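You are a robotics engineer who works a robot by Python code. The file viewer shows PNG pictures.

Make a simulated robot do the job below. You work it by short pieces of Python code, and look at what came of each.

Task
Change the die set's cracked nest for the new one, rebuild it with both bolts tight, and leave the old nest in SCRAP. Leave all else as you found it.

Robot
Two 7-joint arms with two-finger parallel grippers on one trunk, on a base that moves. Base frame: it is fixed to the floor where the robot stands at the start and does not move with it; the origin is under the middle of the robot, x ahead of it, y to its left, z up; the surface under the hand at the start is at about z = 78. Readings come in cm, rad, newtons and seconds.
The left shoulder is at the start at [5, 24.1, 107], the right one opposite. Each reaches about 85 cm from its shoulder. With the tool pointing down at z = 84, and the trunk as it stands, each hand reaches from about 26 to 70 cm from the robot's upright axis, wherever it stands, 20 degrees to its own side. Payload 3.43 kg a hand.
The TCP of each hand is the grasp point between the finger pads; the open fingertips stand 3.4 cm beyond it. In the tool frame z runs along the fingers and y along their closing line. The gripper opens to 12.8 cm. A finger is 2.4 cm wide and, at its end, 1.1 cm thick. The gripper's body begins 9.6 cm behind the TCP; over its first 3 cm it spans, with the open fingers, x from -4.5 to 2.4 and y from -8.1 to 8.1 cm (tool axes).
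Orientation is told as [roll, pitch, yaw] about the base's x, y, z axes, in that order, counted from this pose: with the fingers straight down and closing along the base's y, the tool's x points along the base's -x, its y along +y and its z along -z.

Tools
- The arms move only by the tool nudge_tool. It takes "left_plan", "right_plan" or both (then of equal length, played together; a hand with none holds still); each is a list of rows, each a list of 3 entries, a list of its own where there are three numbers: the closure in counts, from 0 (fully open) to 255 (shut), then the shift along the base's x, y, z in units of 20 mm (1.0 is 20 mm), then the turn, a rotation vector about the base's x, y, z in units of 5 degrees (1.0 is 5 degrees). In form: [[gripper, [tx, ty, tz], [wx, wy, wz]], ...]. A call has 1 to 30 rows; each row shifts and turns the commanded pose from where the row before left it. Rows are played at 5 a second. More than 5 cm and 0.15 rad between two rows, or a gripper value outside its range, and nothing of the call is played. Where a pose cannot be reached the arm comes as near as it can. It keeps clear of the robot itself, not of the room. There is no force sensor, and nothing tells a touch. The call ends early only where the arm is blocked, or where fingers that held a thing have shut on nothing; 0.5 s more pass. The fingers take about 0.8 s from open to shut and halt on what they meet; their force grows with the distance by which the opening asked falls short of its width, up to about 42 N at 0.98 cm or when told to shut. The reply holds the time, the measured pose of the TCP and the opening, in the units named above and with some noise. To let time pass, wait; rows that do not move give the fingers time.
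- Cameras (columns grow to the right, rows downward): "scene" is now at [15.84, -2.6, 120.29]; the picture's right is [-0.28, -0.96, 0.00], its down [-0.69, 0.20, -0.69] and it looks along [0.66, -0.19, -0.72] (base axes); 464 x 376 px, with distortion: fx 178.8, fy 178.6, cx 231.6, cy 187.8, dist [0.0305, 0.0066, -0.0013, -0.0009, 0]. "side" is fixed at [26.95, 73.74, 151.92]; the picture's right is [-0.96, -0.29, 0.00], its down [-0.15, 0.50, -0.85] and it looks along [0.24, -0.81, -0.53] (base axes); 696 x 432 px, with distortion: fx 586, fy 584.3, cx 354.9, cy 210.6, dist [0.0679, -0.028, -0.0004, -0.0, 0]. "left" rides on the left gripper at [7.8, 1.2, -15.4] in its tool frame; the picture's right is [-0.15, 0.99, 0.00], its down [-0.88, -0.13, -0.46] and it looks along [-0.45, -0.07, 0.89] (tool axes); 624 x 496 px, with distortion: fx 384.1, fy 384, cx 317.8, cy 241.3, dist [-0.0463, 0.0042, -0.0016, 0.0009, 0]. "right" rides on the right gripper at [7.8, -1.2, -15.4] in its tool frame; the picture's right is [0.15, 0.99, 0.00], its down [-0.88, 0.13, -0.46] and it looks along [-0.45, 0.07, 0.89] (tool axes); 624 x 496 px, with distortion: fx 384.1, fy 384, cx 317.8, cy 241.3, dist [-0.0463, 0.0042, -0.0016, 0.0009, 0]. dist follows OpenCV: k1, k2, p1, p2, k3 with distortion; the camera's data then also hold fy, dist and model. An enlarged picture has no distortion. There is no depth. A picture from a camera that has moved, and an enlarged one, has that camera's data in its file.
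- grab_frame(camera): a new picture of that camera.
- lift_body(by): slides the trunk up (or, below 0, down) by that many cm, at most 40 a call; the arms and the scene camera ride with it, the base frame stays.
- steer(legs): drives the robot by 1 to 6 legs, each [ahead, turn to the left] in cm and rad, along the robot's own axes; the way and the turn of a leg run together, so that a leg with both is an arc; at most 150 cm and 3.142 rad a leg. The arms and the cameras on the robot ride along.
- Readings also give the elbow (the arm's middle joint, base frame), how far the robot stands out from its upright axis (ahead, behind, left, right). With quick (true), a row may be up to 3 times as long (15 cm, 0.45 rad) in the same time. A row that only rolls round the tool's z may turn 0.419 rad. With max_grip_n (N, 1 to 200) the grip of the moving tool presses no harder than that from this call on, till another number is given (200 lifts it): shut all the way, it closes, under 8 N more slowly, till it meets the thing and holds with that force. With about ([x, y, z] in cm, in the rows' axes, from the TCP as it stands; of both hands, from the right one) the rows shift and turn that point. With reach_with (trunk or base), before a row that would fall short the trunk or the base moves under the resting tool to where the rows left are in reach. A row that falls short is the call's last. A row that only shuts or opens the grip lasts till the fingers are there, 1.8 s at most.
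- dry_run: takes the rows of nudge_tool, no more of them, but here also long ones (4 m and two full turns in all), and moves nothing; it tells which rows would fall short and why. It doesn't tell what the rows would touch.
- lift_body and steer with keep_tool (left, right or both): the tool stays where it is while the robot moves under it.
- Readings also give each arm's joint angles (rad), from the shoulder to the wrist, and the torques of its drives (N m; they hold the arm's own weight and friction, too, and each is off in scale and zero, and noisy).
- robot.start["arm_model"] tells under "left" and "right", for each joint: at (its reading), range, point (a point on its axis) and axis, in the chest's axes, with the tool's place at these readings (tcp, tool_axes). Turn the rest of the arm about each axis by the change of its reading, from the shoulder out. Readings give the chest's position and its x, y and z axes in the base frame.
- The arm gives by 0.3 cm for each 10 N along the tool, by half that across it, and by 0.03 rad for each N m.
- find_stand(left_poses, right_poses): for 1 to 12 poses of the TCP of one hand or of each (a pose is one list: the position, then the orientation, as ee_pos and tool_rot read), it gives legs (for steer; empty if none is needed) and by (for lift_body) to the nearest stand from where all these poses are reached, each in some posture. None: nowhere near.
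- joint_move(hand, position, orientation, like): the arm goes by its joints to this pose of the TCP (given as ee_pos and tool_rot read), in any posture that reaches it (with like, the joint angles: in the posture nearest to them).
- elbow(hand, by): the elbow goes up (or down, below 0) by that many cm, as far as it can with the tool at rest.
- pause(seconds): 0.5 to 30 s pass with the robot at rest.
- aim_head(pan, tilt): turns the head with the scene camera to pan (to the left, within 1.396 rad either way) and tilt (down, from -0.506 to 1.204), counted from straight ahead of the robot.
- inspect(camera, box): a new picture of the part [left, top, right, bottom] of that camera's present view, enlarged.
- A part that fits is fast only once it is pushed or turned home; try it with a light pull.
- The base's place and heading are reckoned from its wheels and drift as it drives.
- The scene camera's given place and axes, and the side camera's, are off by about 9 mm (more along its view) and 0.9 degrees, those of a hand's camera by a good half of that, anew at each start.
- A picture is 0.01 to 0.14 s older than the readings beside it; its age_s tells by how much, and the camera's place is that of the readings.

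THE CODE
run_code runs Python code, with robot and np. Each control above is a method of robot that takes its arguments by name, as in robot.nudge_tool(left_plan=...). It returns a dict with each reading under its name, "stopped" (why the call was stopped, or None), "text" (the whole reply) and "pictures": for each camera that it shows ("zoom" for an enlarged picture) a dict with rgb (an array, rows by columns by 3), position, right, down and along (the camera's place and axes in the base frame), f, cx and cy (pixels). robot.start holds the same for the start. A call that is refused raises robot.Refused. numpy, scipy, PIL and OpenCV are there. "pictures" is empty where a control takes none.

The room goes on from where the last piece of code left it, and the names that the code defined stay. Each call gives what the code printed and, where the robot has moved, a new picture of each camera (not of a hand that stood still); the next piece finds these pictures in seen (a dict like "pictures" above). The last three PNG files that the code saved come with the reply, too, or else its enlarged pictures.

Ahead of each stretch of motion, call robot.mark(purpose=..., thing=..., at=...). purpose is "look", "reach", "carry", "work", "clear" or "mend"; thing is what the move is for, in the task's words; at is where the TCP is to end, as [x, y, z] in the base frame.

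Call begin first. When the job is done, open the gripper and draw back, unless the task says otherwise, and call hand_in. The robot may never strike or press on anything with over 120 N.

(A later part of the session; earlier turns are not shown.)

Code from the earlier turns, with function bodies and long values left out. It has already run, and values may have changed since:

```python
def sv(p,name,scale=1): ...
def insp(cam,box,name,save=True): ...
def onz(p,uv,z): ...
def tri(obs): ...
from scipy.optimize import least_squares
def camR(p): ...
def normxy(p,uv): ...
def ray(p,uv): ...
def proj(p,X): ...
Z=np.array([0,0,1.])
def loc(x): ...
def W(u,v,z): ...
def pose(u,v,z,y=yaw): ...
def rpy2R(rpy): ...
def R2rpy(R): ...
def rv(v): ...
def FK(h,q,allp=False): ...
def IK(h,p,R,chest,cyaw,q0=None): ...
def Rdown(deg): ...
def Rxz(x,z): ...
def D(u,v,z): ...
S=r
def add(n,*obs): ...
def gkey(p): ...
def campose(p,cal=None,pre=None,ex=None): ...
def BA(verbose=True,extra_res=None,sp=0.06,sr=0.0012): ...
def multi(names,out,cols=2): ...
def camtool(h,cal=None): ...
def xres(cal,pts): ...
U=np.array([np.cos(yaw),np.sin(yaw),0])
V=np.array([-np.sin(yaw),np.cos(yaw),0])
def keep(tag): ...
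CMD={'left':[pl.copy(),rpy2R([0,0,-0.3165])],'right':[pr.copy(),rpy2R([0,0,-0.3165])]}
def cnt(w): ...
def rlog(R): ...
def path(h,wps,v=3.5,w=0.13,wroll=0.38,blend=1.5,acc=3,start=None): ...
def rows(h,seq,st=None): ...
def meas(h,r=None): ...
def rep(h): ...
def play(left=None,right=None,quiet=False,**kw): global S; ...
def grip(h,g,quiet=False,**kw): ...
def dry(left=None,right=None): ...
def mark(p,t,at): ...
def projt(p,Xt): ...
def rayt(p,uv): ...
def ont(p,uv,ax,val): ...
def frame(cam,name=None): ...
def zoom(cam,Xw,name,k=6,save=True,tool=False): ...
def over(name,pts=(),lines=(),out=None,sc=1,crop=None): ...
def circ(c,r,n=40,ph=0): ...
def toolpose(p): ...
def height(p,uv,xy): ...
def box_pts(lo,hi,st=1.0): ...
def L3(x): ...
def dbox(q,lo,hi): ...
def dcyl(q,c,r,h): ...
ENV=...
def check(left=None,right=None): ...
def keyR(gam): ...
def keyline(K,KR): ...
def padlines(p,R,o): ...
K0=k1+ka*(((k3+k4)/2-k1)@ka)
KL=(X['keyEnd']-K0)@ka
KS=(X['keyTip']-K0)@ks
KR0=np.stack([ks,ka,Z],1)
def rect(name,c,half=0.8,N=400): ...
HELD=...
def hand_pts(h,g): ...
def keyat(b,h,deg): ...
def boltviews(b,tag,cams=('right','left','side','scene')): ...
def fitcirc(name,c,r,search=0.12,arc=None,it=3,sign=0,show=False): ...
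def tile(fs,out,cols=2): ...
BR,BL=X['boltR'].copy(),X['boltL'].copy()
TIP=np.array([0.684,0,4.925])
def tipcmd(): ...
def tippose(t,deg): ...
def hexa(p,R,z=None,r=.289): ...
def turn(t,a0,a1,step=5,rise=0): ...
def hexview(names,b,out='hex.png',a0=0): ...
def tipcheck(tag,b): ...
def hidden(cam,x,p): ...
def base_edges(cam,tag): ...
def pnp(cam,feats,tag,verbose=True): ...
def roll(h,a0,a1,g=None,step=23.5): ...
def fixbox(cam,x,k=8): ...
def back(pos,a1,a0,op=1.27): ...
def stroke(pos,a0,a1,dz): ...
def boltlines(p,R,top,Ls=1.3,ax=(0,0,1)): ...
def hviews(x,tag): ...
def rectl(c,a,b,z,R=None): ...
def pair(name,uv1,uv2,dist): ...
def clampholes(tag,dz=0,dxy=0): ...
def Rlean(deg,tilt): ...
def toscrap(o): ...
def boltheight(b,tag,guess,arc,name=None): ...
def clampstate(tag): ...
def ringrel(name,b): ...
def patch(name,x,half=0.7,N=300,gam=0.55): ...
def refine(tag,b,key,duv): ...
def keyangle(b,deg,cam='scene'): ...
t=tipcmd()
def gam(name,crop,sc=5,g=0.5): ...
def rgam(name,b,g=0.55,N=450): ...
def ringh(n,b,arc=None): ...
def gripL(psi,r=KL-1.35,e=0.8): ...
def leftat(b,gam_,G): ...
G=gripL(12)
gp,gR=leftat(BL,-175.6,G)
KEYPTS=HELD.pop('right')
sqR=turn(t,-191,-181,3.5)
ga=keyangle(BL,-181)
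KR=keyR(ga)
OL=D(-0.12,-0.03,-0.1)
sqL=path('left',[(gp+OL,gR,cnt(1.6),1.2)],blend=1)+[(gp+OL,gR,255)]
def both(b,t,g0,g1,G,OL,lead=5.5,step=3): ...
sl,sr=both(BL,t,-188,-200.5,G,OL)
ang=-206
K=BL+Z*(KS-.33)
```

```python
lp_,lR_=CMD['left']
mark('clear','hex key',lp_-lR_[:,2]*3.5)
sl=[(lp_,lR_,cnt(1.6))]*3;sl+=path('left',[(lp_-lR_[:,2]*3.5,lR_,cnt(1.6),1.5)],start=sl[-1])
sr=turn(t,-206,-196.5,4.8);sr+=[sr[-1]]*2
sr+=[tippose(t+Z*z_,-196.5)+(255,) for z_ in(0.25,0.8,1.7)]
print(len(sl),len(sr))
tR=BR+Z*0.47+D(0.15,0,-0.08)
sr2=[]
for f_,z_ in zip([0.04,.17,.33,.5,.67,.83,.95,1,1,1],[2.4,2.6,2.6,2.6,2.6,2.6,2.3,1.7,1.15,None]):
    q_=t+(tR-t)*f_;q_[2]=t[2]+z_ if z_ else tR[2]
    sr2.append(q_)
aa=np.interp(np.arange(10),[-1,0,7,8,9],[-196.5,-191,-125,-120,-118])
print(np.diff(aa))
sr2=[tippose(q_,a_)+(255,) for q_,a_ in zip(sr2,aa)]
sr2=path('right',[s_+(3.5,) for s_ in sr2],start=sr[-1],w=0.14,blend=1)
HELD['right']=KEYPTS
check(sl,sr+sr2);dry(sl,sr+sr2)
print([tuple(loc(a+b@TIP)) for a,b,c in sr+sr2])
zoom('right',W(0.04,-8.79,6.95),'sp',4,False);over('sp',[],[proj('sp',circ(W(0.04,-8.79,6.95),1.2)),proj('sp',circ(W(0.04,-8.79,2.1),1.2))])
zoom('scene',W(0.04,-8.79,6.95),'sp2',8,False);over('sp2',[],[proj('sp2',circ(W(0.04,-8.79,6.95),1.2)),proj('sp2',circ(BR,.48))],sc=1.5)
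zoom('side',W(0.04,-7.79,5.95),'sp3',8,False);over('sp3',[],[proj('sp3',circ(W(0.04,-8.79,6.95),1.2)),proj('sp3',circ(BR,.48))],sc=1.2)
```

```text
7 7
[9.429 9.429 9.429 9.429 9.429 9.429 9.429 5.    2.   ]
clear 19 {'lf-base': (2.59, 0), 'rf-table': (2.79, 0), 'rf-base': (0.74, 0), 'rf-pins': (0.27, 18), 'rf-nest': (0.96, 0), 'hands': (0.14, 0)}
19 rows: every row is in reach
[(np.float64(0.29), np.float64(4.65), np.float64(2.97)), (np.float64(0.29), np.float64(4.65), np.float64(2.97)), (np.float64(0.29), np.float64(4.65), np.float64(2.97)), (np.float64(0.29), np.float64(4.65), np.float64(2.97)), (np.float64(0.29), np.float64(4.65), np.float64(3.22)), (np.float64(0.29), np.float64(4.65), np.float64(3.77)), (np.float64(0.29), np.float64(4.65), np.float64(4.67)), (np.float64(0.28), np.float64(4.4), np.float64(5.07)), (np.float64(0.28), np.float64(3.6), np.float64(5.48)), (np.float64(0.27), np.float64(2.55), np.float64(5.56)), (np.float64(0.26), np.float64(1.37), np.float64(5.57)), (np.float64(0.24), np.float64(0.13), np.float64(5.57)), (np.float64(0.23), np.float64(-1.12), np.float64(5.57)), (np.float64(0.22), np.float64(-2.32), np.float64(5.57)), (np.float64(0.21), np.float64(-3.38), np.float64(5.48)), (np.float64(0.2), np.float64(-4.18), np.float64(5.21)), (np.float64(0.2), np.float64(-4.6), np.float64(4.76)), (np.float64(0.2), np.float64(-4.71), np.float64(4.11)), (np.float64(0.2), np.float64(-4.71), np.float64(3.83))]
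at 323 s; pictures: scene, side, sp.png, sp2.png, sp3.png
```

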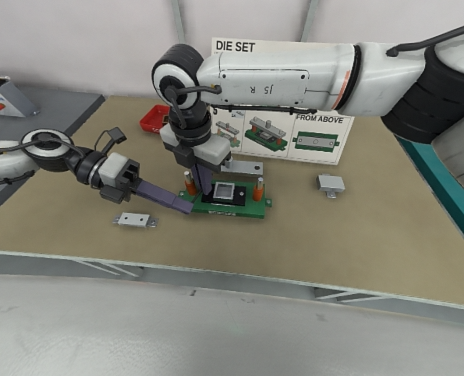

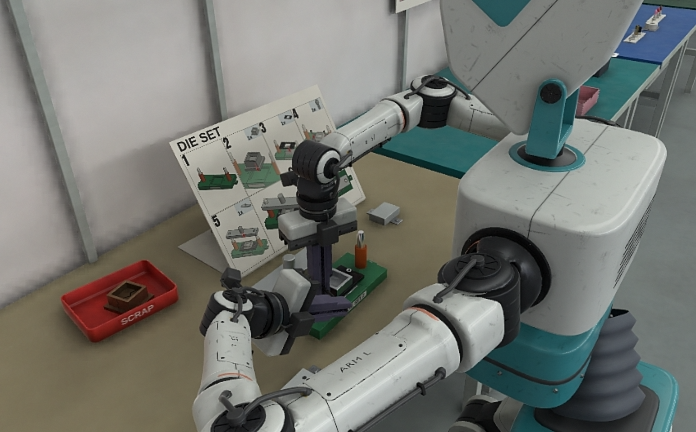

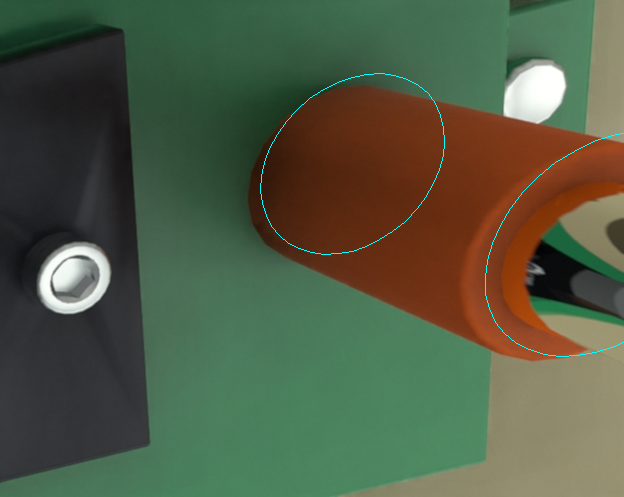

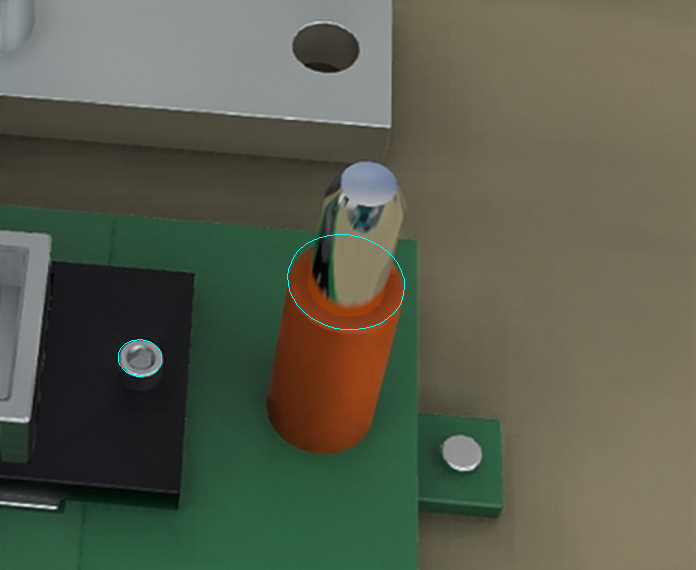

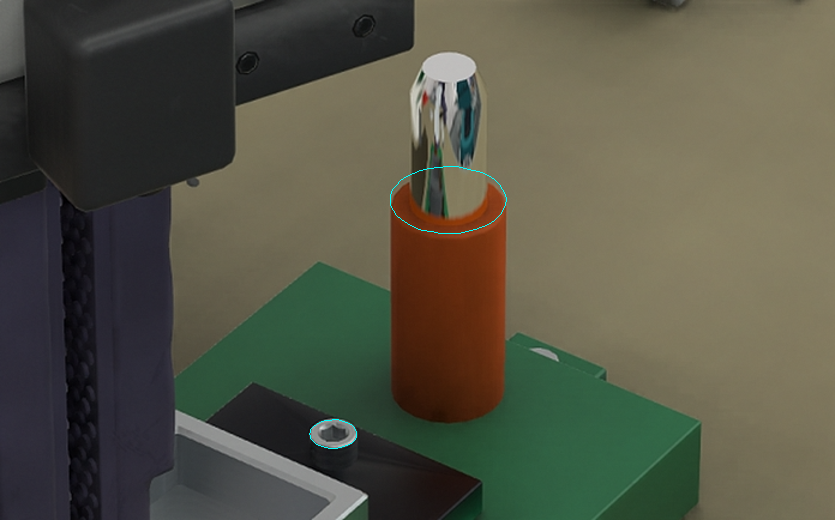

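```python
mark('clear','hex key',sl[-1][0])
sl2=[sl[0]]*1+sl
play(sl2,sr[:3]+[sr[3]]*3+sr[4:6])
mark('carry','hex key',sr2[-1][0])
play(right=sr[6:]+sr2)
t=tipcmd();ang=-118
p,R,ob=pnp('right',[('boltR',.48,1)],'m1')
print('tip',loc(p+R@TIP)-loc(BR))
boltviews(BR,'m1');tipcheck('m1',BR)
```

```text
left t 325.5 loc [-6.56 12.81  9.34] err [ 0.18  0.15 -0.02] rot [-0.13  0.32 -0.23] open 1.57 q [1.442, 1.422, -1.702, 2.026, -0.595, 1.037, -0.08] tau [5.78, 0.35, 8.82, 0.73, 0.63, 0.05, -0.03]
right t 325.5 loc [-0.52  4.82  8.47] err [-0.15 -0.03 -0.22] rot [-0.07 -0.04 -0.2 ] open 0.42 q [1.723, -0.101, -1.635, 1.396, -1.408, 1.52, 1.787] tau [13.52, 0.89, 7.46, -1.07, 0.03, 0.02, -0.07]
right t 328.6 loc [-0.22 -5.32  8.41] err [-0.09 -0.01 -0.34] rot [ 0.16  0.05 -0.13] open 0.42 q [1.67, 0.23, -1.578, 1.717, -1.473, 1.569, 0.414] tau [13.52, 0.96, 7.57, -0.23, -0.1, -0.07, 0.0]
pnp right [-0.22 -5.36  8.48] vs cmd [-0.09  -0.048 -0.272] [ 0.26 -0.03 -0.13] {'boltR': 0.2} edges 16 0.2
tip [ 0.06 -0.02  0.12]
at 329 s; pictures: scene, right, left, side, bv.png, c.png
```

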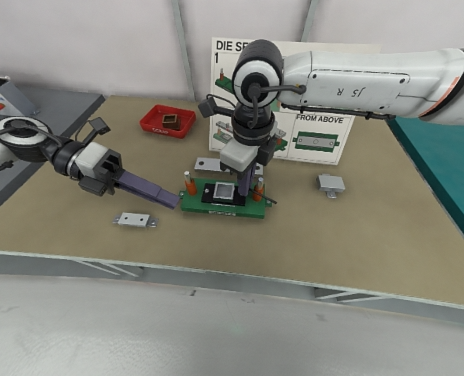

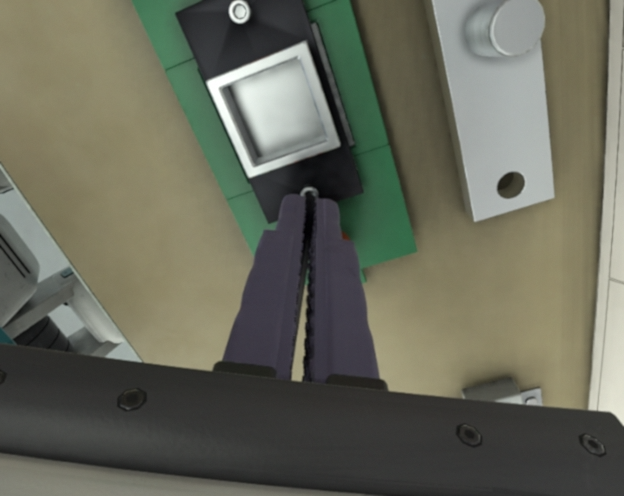

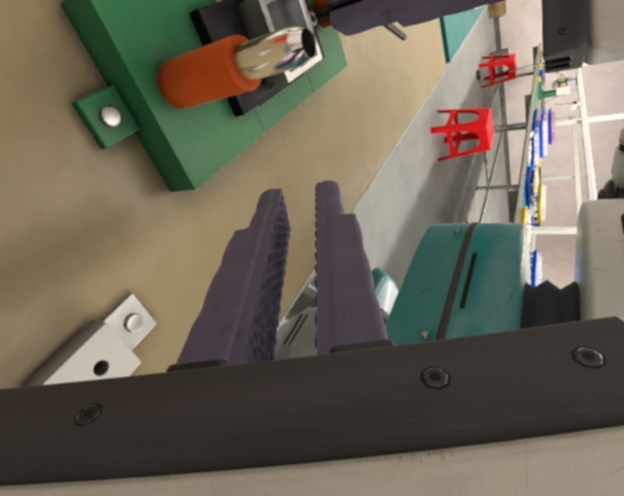

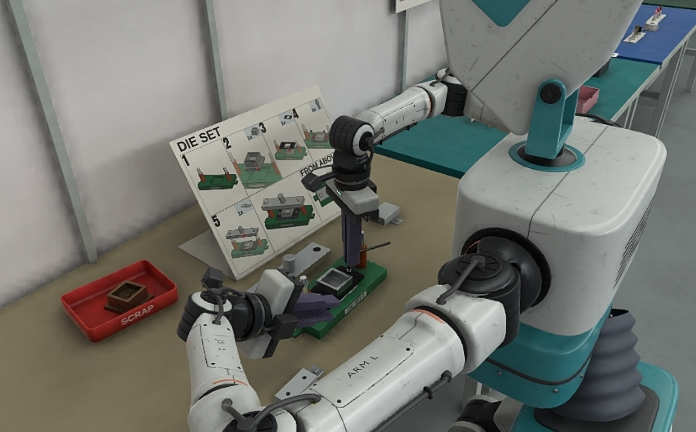

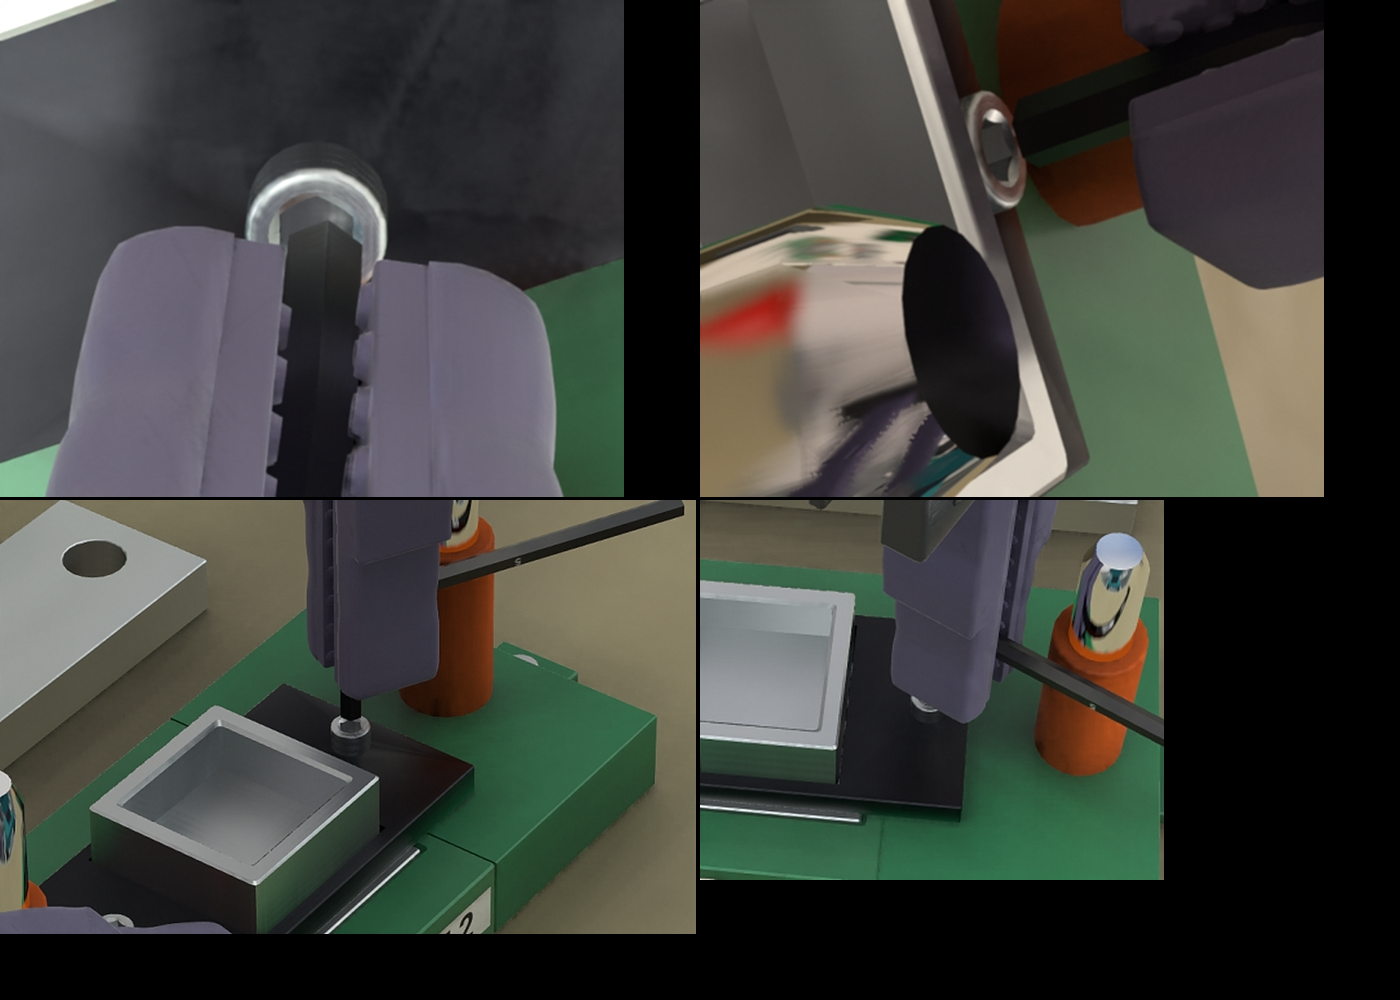

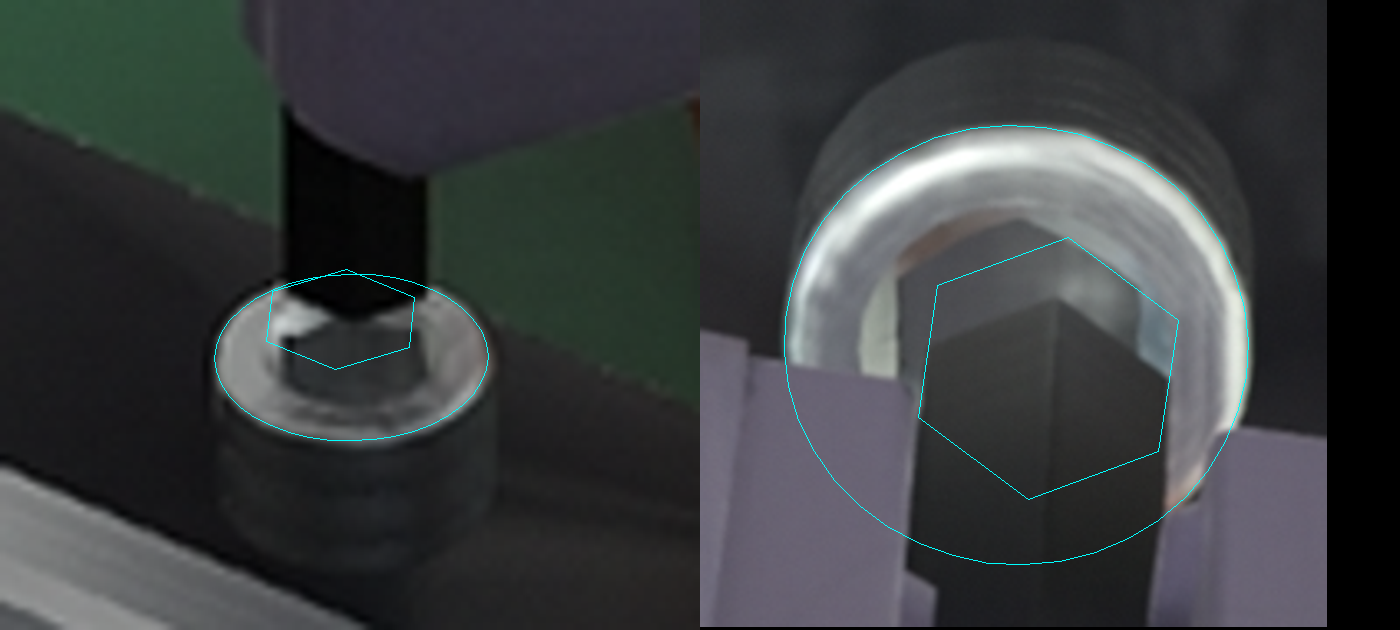

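```python
H0=hexa(p,R)
qs=proj('sidem1',H0);qr=proj('rightm1',H0)
i_s=np.argmax(qs[:6,1]);i_r=np.argmin(qr[:6,1])
ts=np.array([(350-3+.5)/7-.5+300,(322+.5)/7-.5+175]);tr=np.array([(1057-700+.5)/3.3-.5+220,(296+.5)/3.3-.5+130])
so=least_squares(lambda d:np.r_[(proj('sidem1',H0[i_s]+R@d)-ts)*2,proj('rightm1',H0[i_r]+R@d)-tr],np.zeros(3));print(so.x,so.fun)
dT=so.x;tipw=p+R@(TIP+dT);print('tip rel bolt',loc(tipw)-loc(BR))
KR=np.stack([R[:,2],-R[:,0],np.cross(R[:,2],-R[:,0])],1);K=tipw-KR[:,0]*KS
zoom('side',K+KR[:,1]*4.5+Z*-1,'ks',8,False);over('ks',[],[proj('ks',keyline(K,KR))],sc=2)
zoom('scene',K+KR[:,1]*4.5+Z*-1,'kc',8,False);over('kc',[],[proj('kc',keyline(K,KR))],sc=2)
pl_,Rl_,obl=pnp('left',[('boltR',.48,1)],'m1')
zoom('left',BR+Z*.3,'kl',8,False);over('kl',[],[proj('kl',H0+R@dT),proj('kl',H0+R@dT+Z*1),proj('kl',circ(BR,.48))],sc=4,crop=(230,30,500,240))
```

```text
[-0.053 -0.011 -0.202] [ 0.775 -0.355  0.144 -0.44 ]
tip rel bolt [ 0.03 -0.07  0.32]
pnp left [-6.59 12.79  9.35] vs cmd [ 0.151  0.127 -0.01 ] [-0.03  0.08 -0.31] {'boltR': 0.6, 'pinL': 0.1, 'tabL': 2.7, 'hscrewR': 6.0} edges 31 2.3
at 329 s; pictures: ks.png, kc.png, kl.png
```

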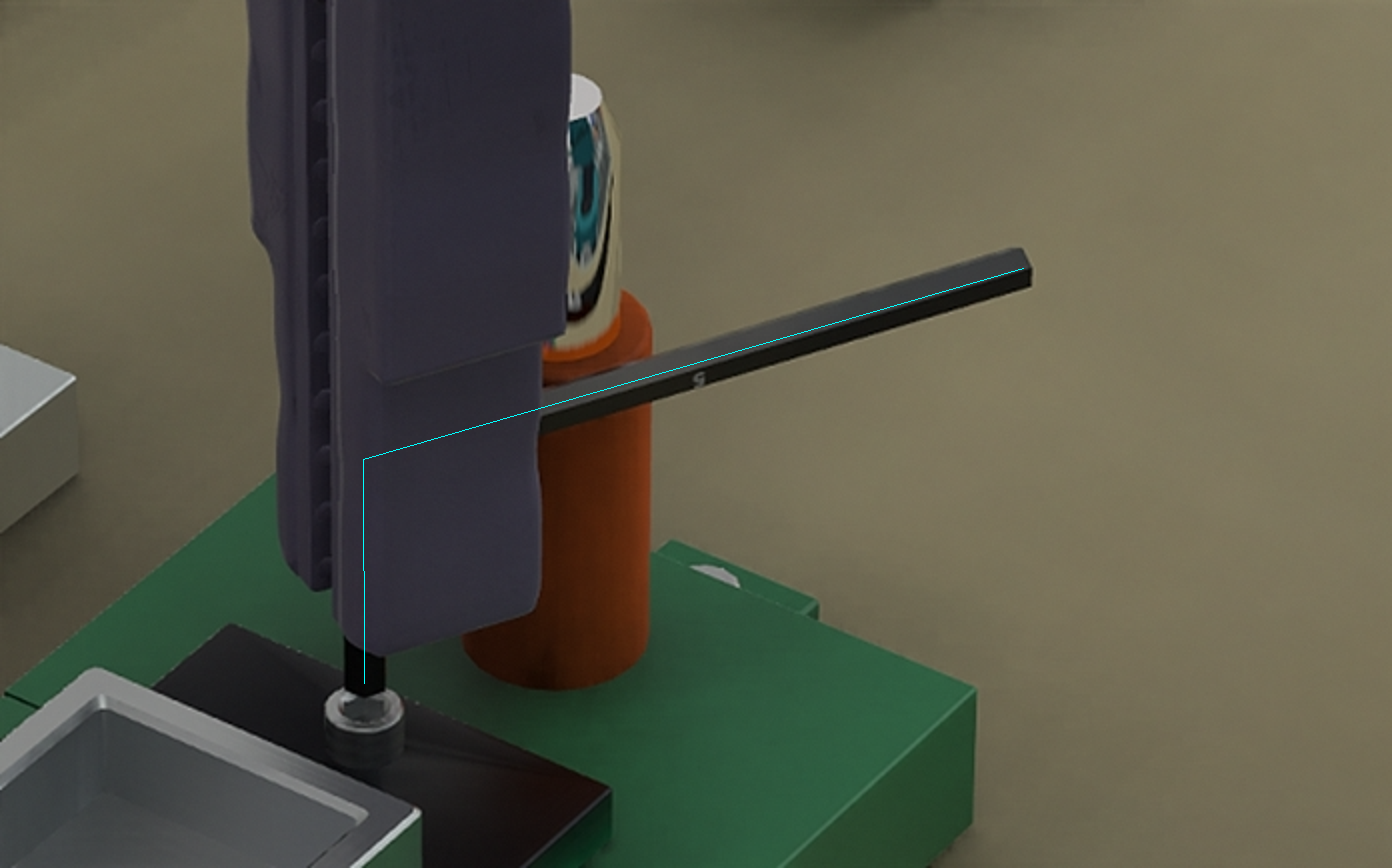

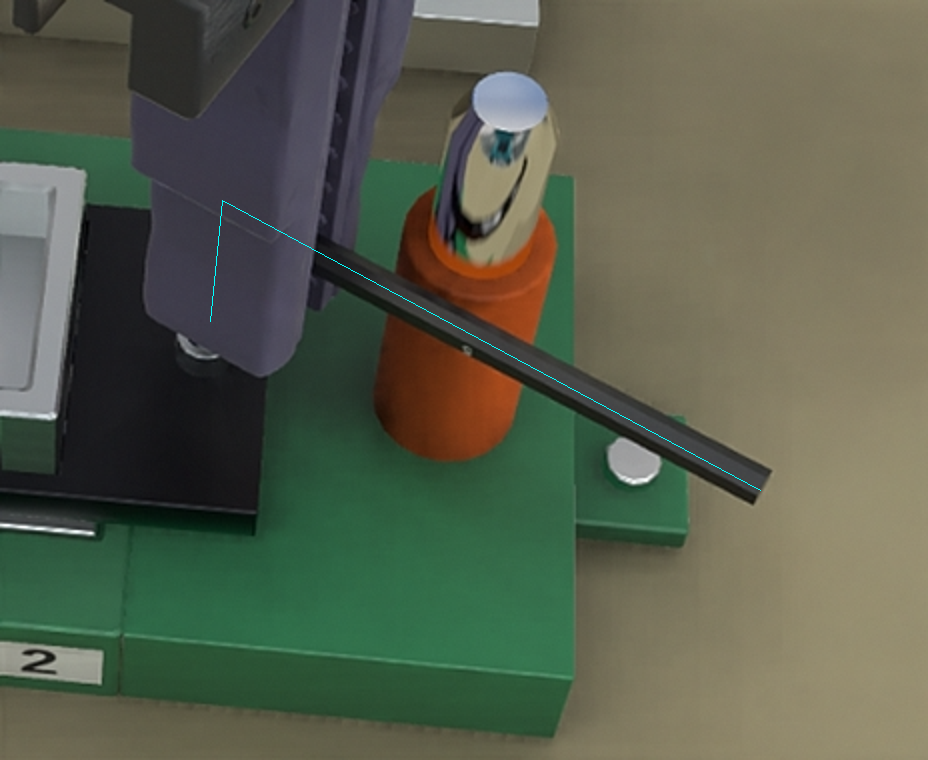

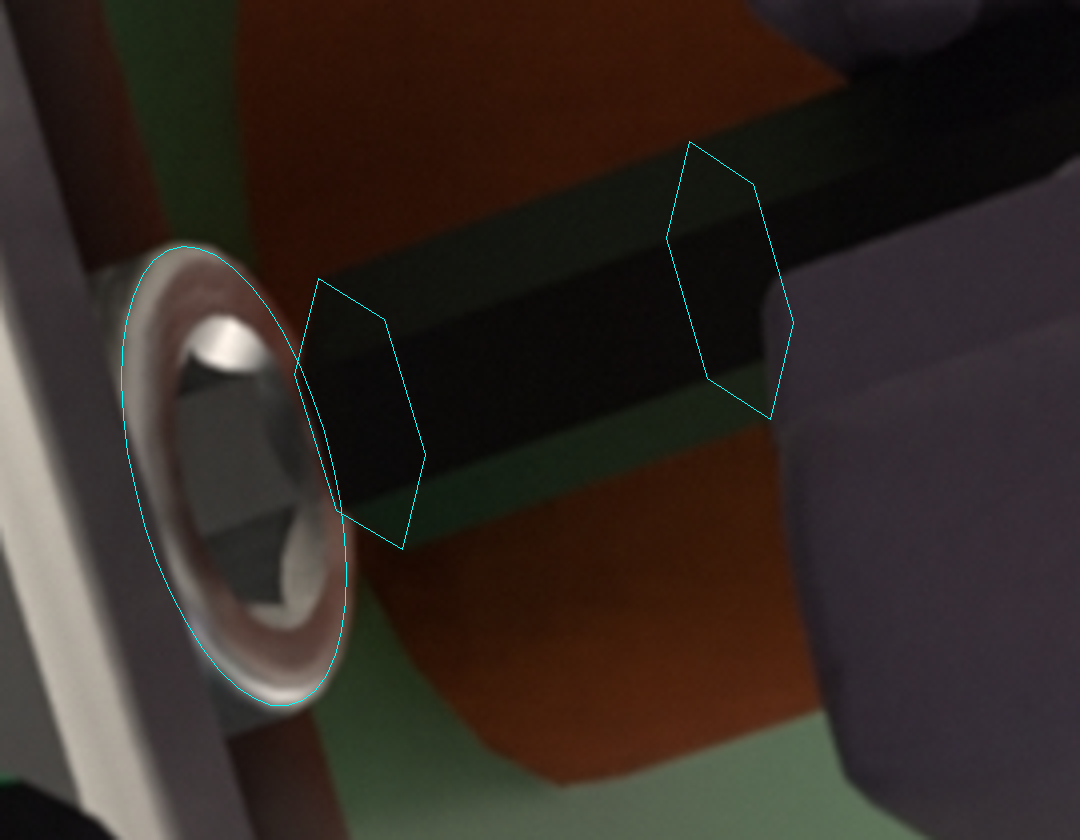

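```python
TIP=TIP+np.array([dT[0],0,dT[2]]);KEYPTS=KEYPTS+np.array([dT[0],0,dT[2]]);HELD['right']=KEYPTS
t=tipcmd()+D(-0.04,0.07,-0.1);ang=-113.3
mark('reach','right bolt',tippose(t-Z*.6,ang)[0])
play(right=[tippose(t,ang)+(255,)])
p,R,ob=pnp('right',[('boltR',.48,1)],'m2')
print('tip',loc(p+R@TIP)-loc(BR))
boltviews(BR,'m2');tipcheck('m2',BR)
```

```text
right t 329.1 loc [-0.21 -5.33  8.39] err [-0.1  -0.07 -0.26] rot [ 0.16 -0.07  0.09] open 0.42 q [1.667, 0.23, -1.574, 1.719, -1.475, 1.571, 0.328] tau [13.33, 0.74, 7.95, -0.2, -0.09, 0.01, -0.03]
pnp right [-0.25 -5.37  8.41] vs cmd [-0.133 -0.103 -0.237] [ 0.25  0.08 -0.02] {'boltR': 0.6} edges 16 0.4
tip [-0.06 -0.06  0.25]
at 329 s; pictures: scene, right, side, bv.png, c.png
```

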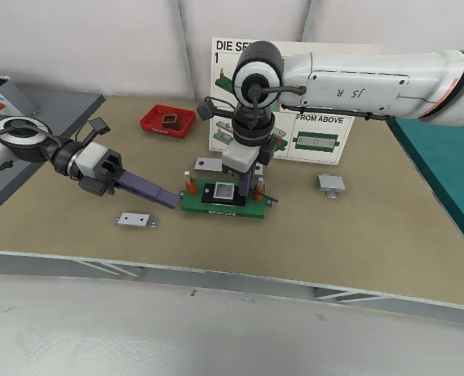

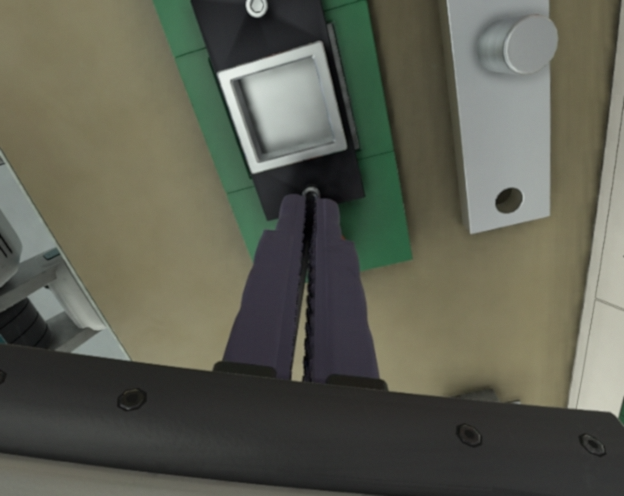

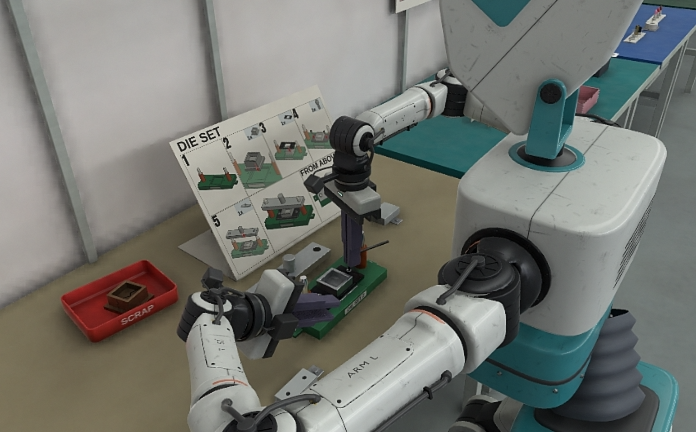

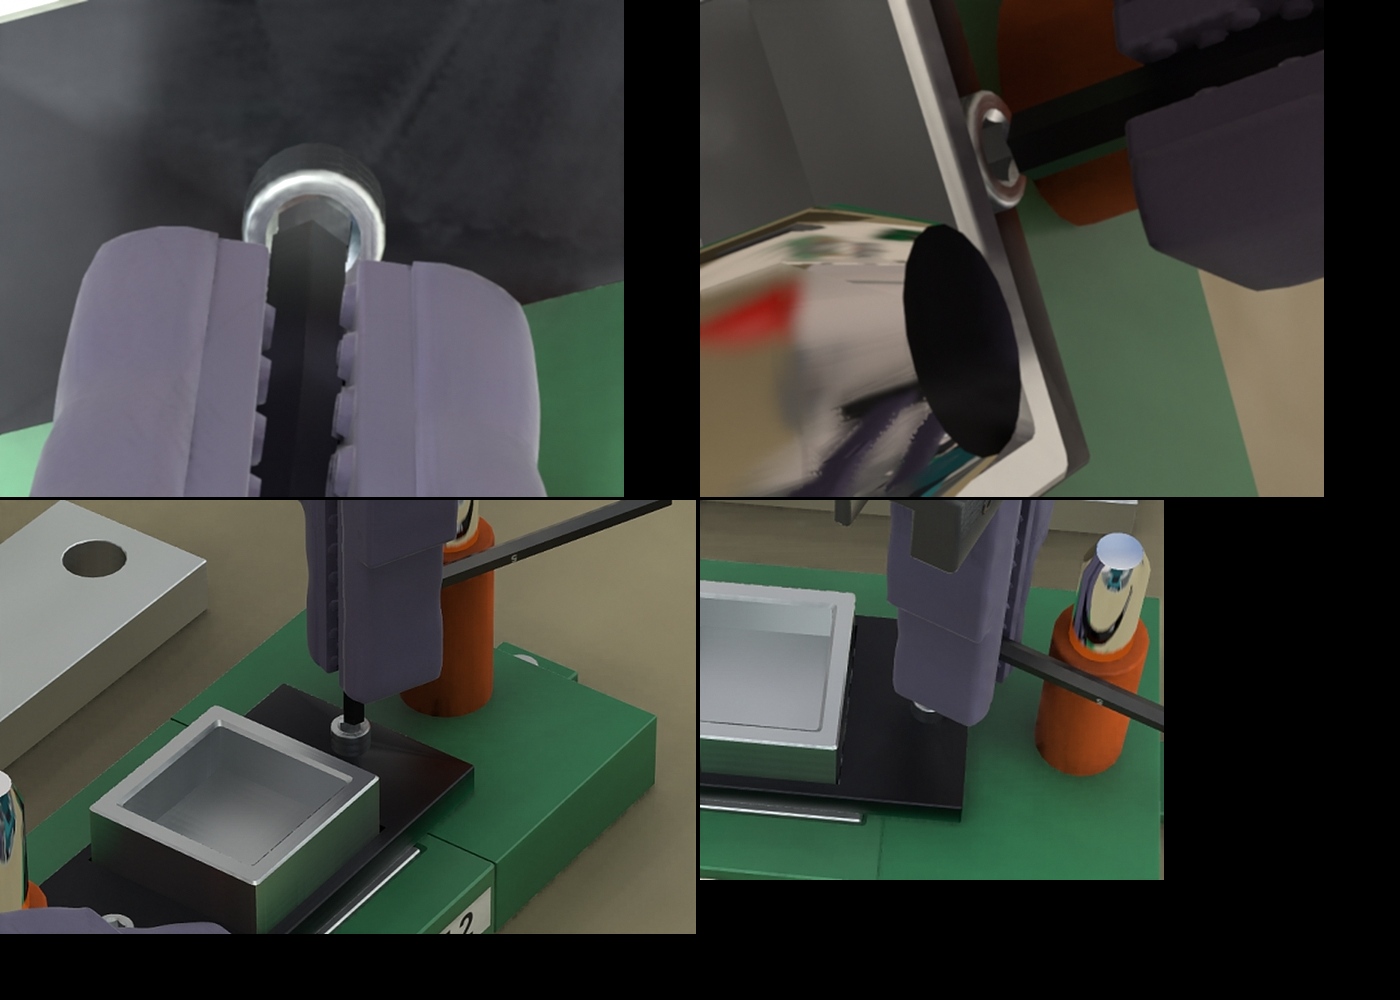

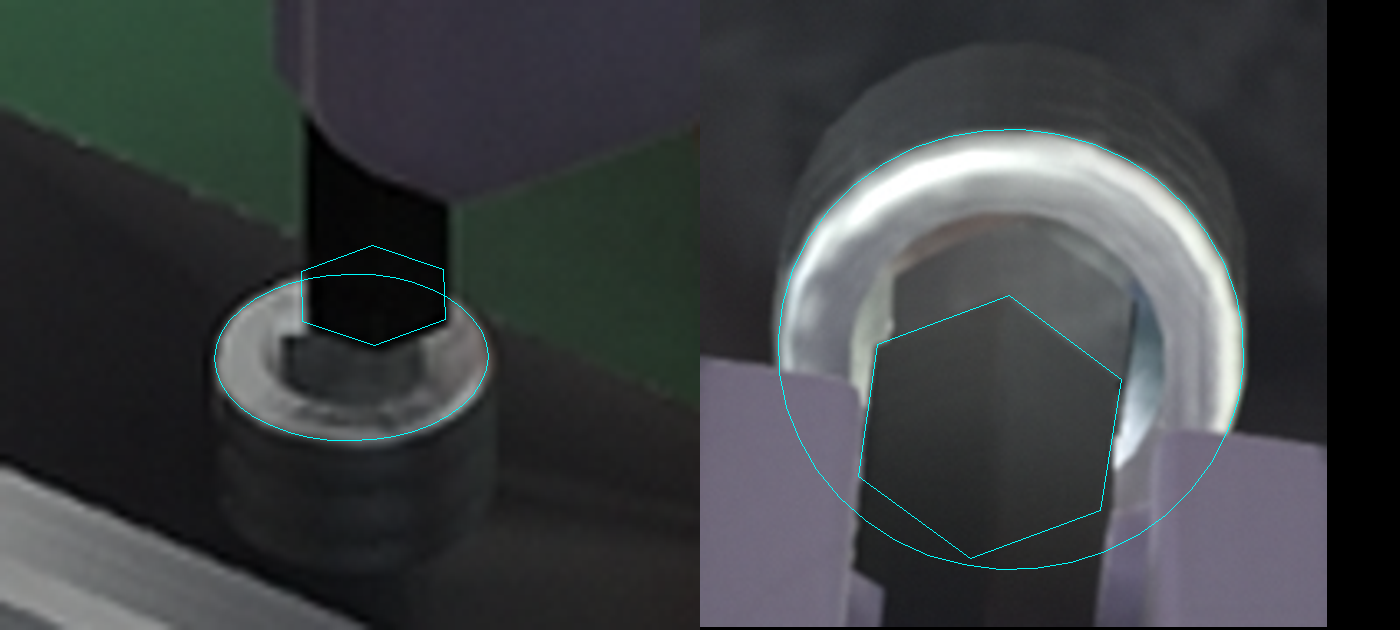

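```python
t=t+D(0.06,0.07,0)
mark('work','right bolt',tippose(t-Z*.68,ang)[0])
play(right=[tippose(t-Z*z_,ang)+(255,) for z_ in(0.03,0.14,0.3,0.5,0.68)]);t=tipcmd()
p,R,ob=pnp('right',[('boltR',.48,1)],'m3')
print('tip',loc(p+R@TIP)-loc(BR))
boltviews(BR,'m3')
```

```text
right t 330.3 loc [-0.15 -5.19  7.9 ] err [-0.1  -0.   -0.07] rot [ 0.24 -0.17  0.15] open 0.42 q [1.658, 0.229, -1.583, 1.721, -1.489, 1.562, 0.333] tau [12.13, 0.0, 6.64, 0.64, 0.49, -0.17, -0.09]
pnp right [-0.23 -5.31  7.83] vs cmd [-0.172 -0.12  -0.144] [ 0.29 -0.24  0.05] {'boltR': 0.1} edges 16 0.2
tip [-0.01  0.   -0.33]
at 330 s; pictures: scene, right, side, bv.png
```

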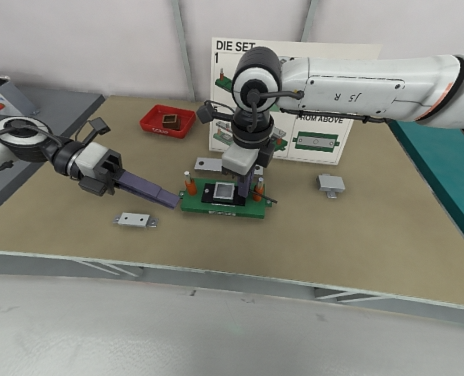

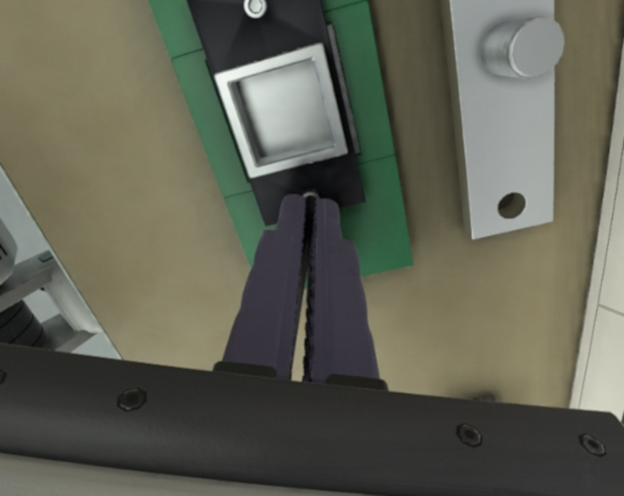

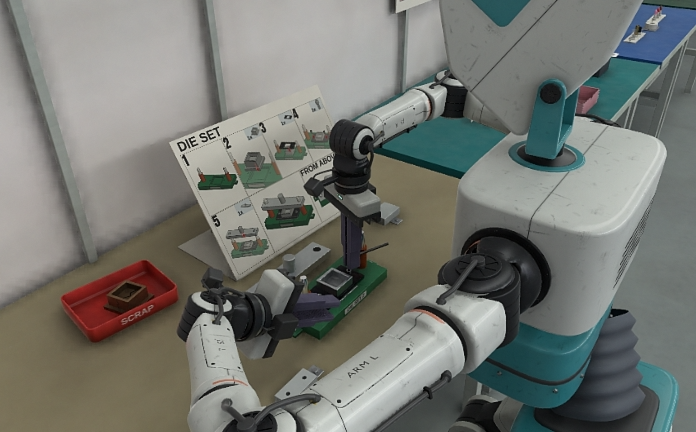

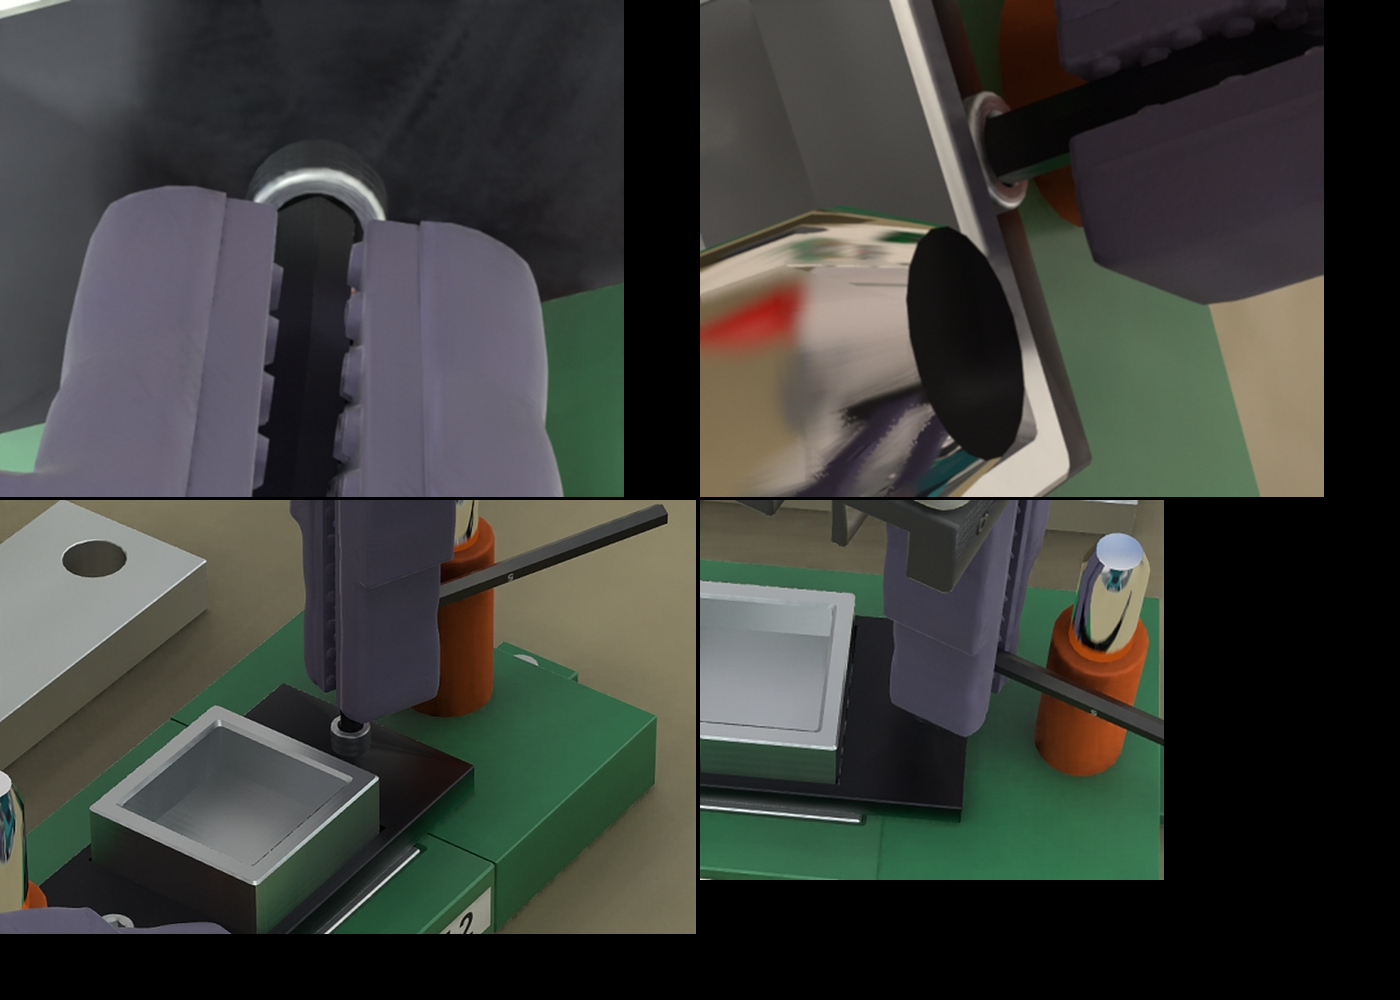

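```python
check(right=turn(t,ang,-240,8))
mark('work','right bolt',tippose(t,-185)[0])
TQ=[]
for a1 in(-155,-180):
    play(right=turn(t,ang,a1,7));ang=a1
    tq=S['right_joint torques'][6]+0.02;ka_=keyangle(BR,ang);TQ.append((ang,ka_,tq));print(TQ[-1])
    if tq>0.58: break
p,R,ob=pnp('right',[],'m4');print('tip',loc(p+R@TIP)-loc(BR))
boltviews(BR,'m4')
```

```text
clear 16 {'rf-base': (1.02, 0), 'rf-pins': (0.52, 0), 'rf-nest': (0.15, 14), 'hands': (6.11, 15)}
right t 331.9 loc [-0.5  -5.08  7.88] err [-0.12 -0.2  -0.09] rot [ 0.07 -0.16  0.37] open 0.42 q [1.681, 0.218, -1.607, 1.723, -1.471, 1.541, 1.061] tau [12.04, -0.17, 7.15, 0.4, 0.6, -0.42, 0.16]
(-155, np.float64(-153.6), 0.18)
right t 333.1 loc [-0.51 -4.83  7.86] err [-0.07 -0.21 -0.11] rot [ 0.06 -0.29  0.67] open 0.43 q [1.689, 0.209, -1.618, 1.717, -1.463, 1.531, 1.496] tau [11.59, -1.85, 6.27, 0.35, 0.8, -0.78, 0.47]
(-180, np.float64(-176.9), 0.49)
pnp right [-0.58 -4.76  7.91] vs cmd [-0.143 -0.143 -0.066] [ 0.19 -0.46  1.26] {'pinR': 1.1, 'tabL': 0.8, 'tabR': 3.9} edges 35 1.1
tip [ 0.04 -0.02 -0.25]
at 333 s; pictures: scene, right, side, bv.png
```

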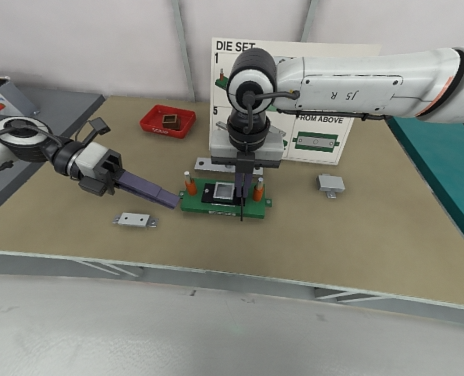

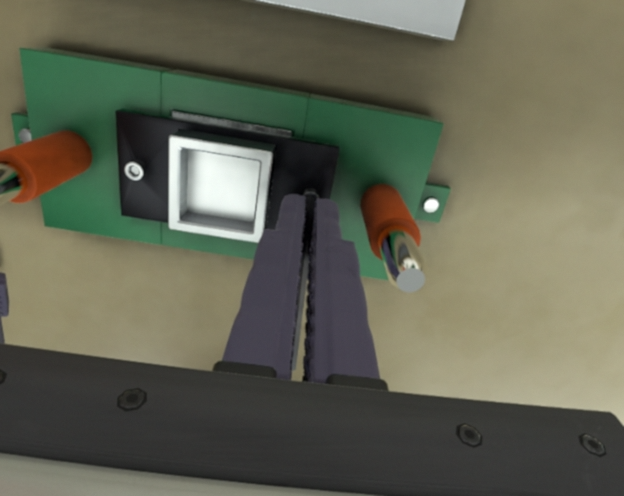

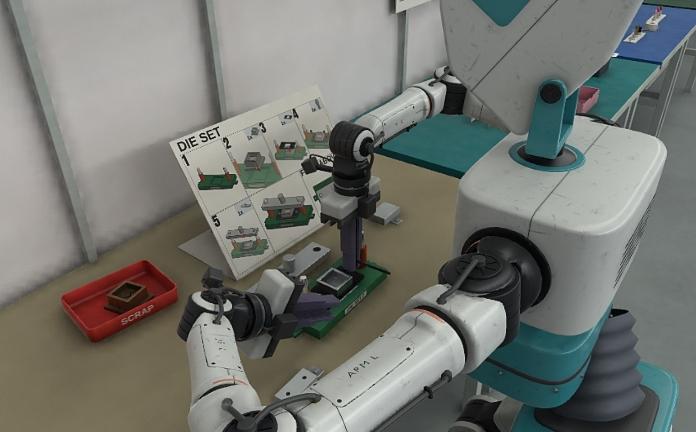

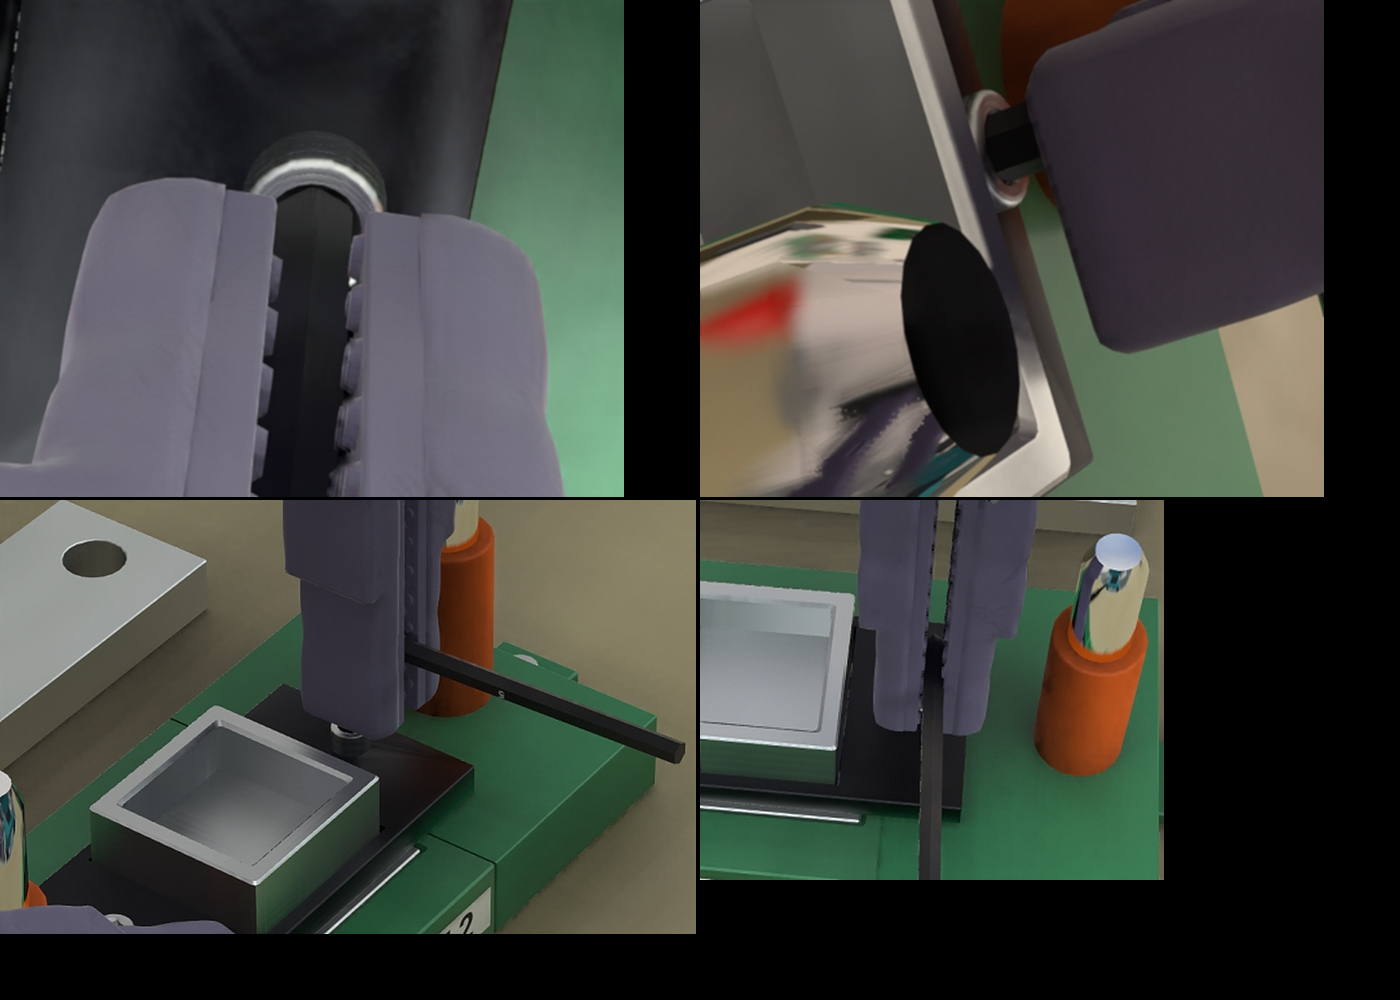

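```python
print(loc(K0),[np.round([x@U,x@V,x[2]],3) for x in KR0.T],list(ENV))
HELD.pop('right',None)
def withcmd(f,l=None,r=None):
    pass
for psi,e_ in((20,.65),(35,.5),(45,.4),(55,.3)):
    ps_=np.radians(psi);r_=KL-2.8+(e_*np.sin(ps_)+1.2*np.cos(ps_))
    G=gripL(psi,r_,e_);print('psi',psi,'r from end',round(KL-r_,2))
    sl,sr=both(BR,t,-199,-244,G,0*Z,step=5)
    gp,gR=leftat(BR,-202,G)
    ap=path('left',[(gp-gR[:,2]*3,gR,cnt(1.6)),(gp,gR,cnt(1.6))])
    check(ap+sl,[sr[0]]*len(ap)+sr)
    pk=(K0+KR0@G[0],KR0@G[1],cnt(1.4))
    f_,b_=hand_pts('left',cnt(1.4));print(' lowest',L3(f_@pk[1].T+pk[0])[:,2].min().round(2),L3(b_@pk[1].T+pk[0])[:,2].min().round(2))
    dry(ap+sl,[sr[0]]*len(ap)+sr)
```

```text
[  6.43 -32.29   2.15] [array([ 1.   , -0.006,  0.   ]), array([0.006, 1.   , 0.   ]), array([0., 0., 1.])] ['table', 'base', 'pins', 'nest', 'plate', 'rest', 'sheet', 'chest']
psi 20 r from end 1.45
clear 15 {'rf-base': (2.52, 0), 'rf-pins': (1.48, 6), 'rf-nest': (0.15, 10), 'hands': (4.41, 14), 'lf-base': (2.74, 5), 'lb-pins': (1.17, 9), 'lf-pins': (-0.64, 12), 'lf-nest': (0.96, 14)}
 lowest 0.37 6.82
15 rows: every row is in reach
psi 35 r from end 1.53
clear 15 {'rf-base': (2.52, 0), 'rf-pins': (1.48, 6), 'rf-nest': (0.15, 10), 'hands': (4.43, 14), 'lf-base': (2.92, 5), 'lf-nest': (1.04, 14), 'lf-pins': (-0.45, 13), 'lb-pins': (2.69, 11)}
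 lowest 0.3 4.73
15 rows: every row is in reach
psi 45 r from end 1.67
clear 16 {'rf-base': (2.52, 0), 'rf-pins': (1.48, 7), 'rf-nest': (0.15, 11), 'hands': (4.46, 15), 'lb-table': (2.33, 15), 'lf-base': (2.91, 13), 'lf-nest': (1.03, 15), 'lf-pins': (-0.63, 15)}
 lowest 0.27 3.06
16 rows: left hand would fall short: row 5, 6, 7 (row 5: joint 4 at its end (1 is at the shoulder); short by 0.8 cm and 0.035 rad; another posture of the arm reaches the last pose; with reach_with the robot looks for a place from which the rows are in reach)
psi 55 r from end 1.87
clear 17 {'rf-base': (2.52, 0), 'rf-pins': (1.48, 8), 'rf-nest': (0.15, 12), 'hands': (4.48, 16), 'lb-table': (1.26, 7), 'lb-chest': (1.15, 7), 'lf-base': (2.9, 14), 'lf-nest': (1.04, 16), 'lf-pins': (-0.14, 16)}
 lowest 0.25 1.22
17 rows: left hand would fall short: row 5, 6, 7, 8, 9, 10 (row 5: joint 4 at its end (1 is at the shoulder); short by 0.9 cm and 0.07 rad; another posture of the arm reaches the last pose; with reach_with the robot looks for a place from which the rows are in reach)
at 333 s; pictures: scene, side
```

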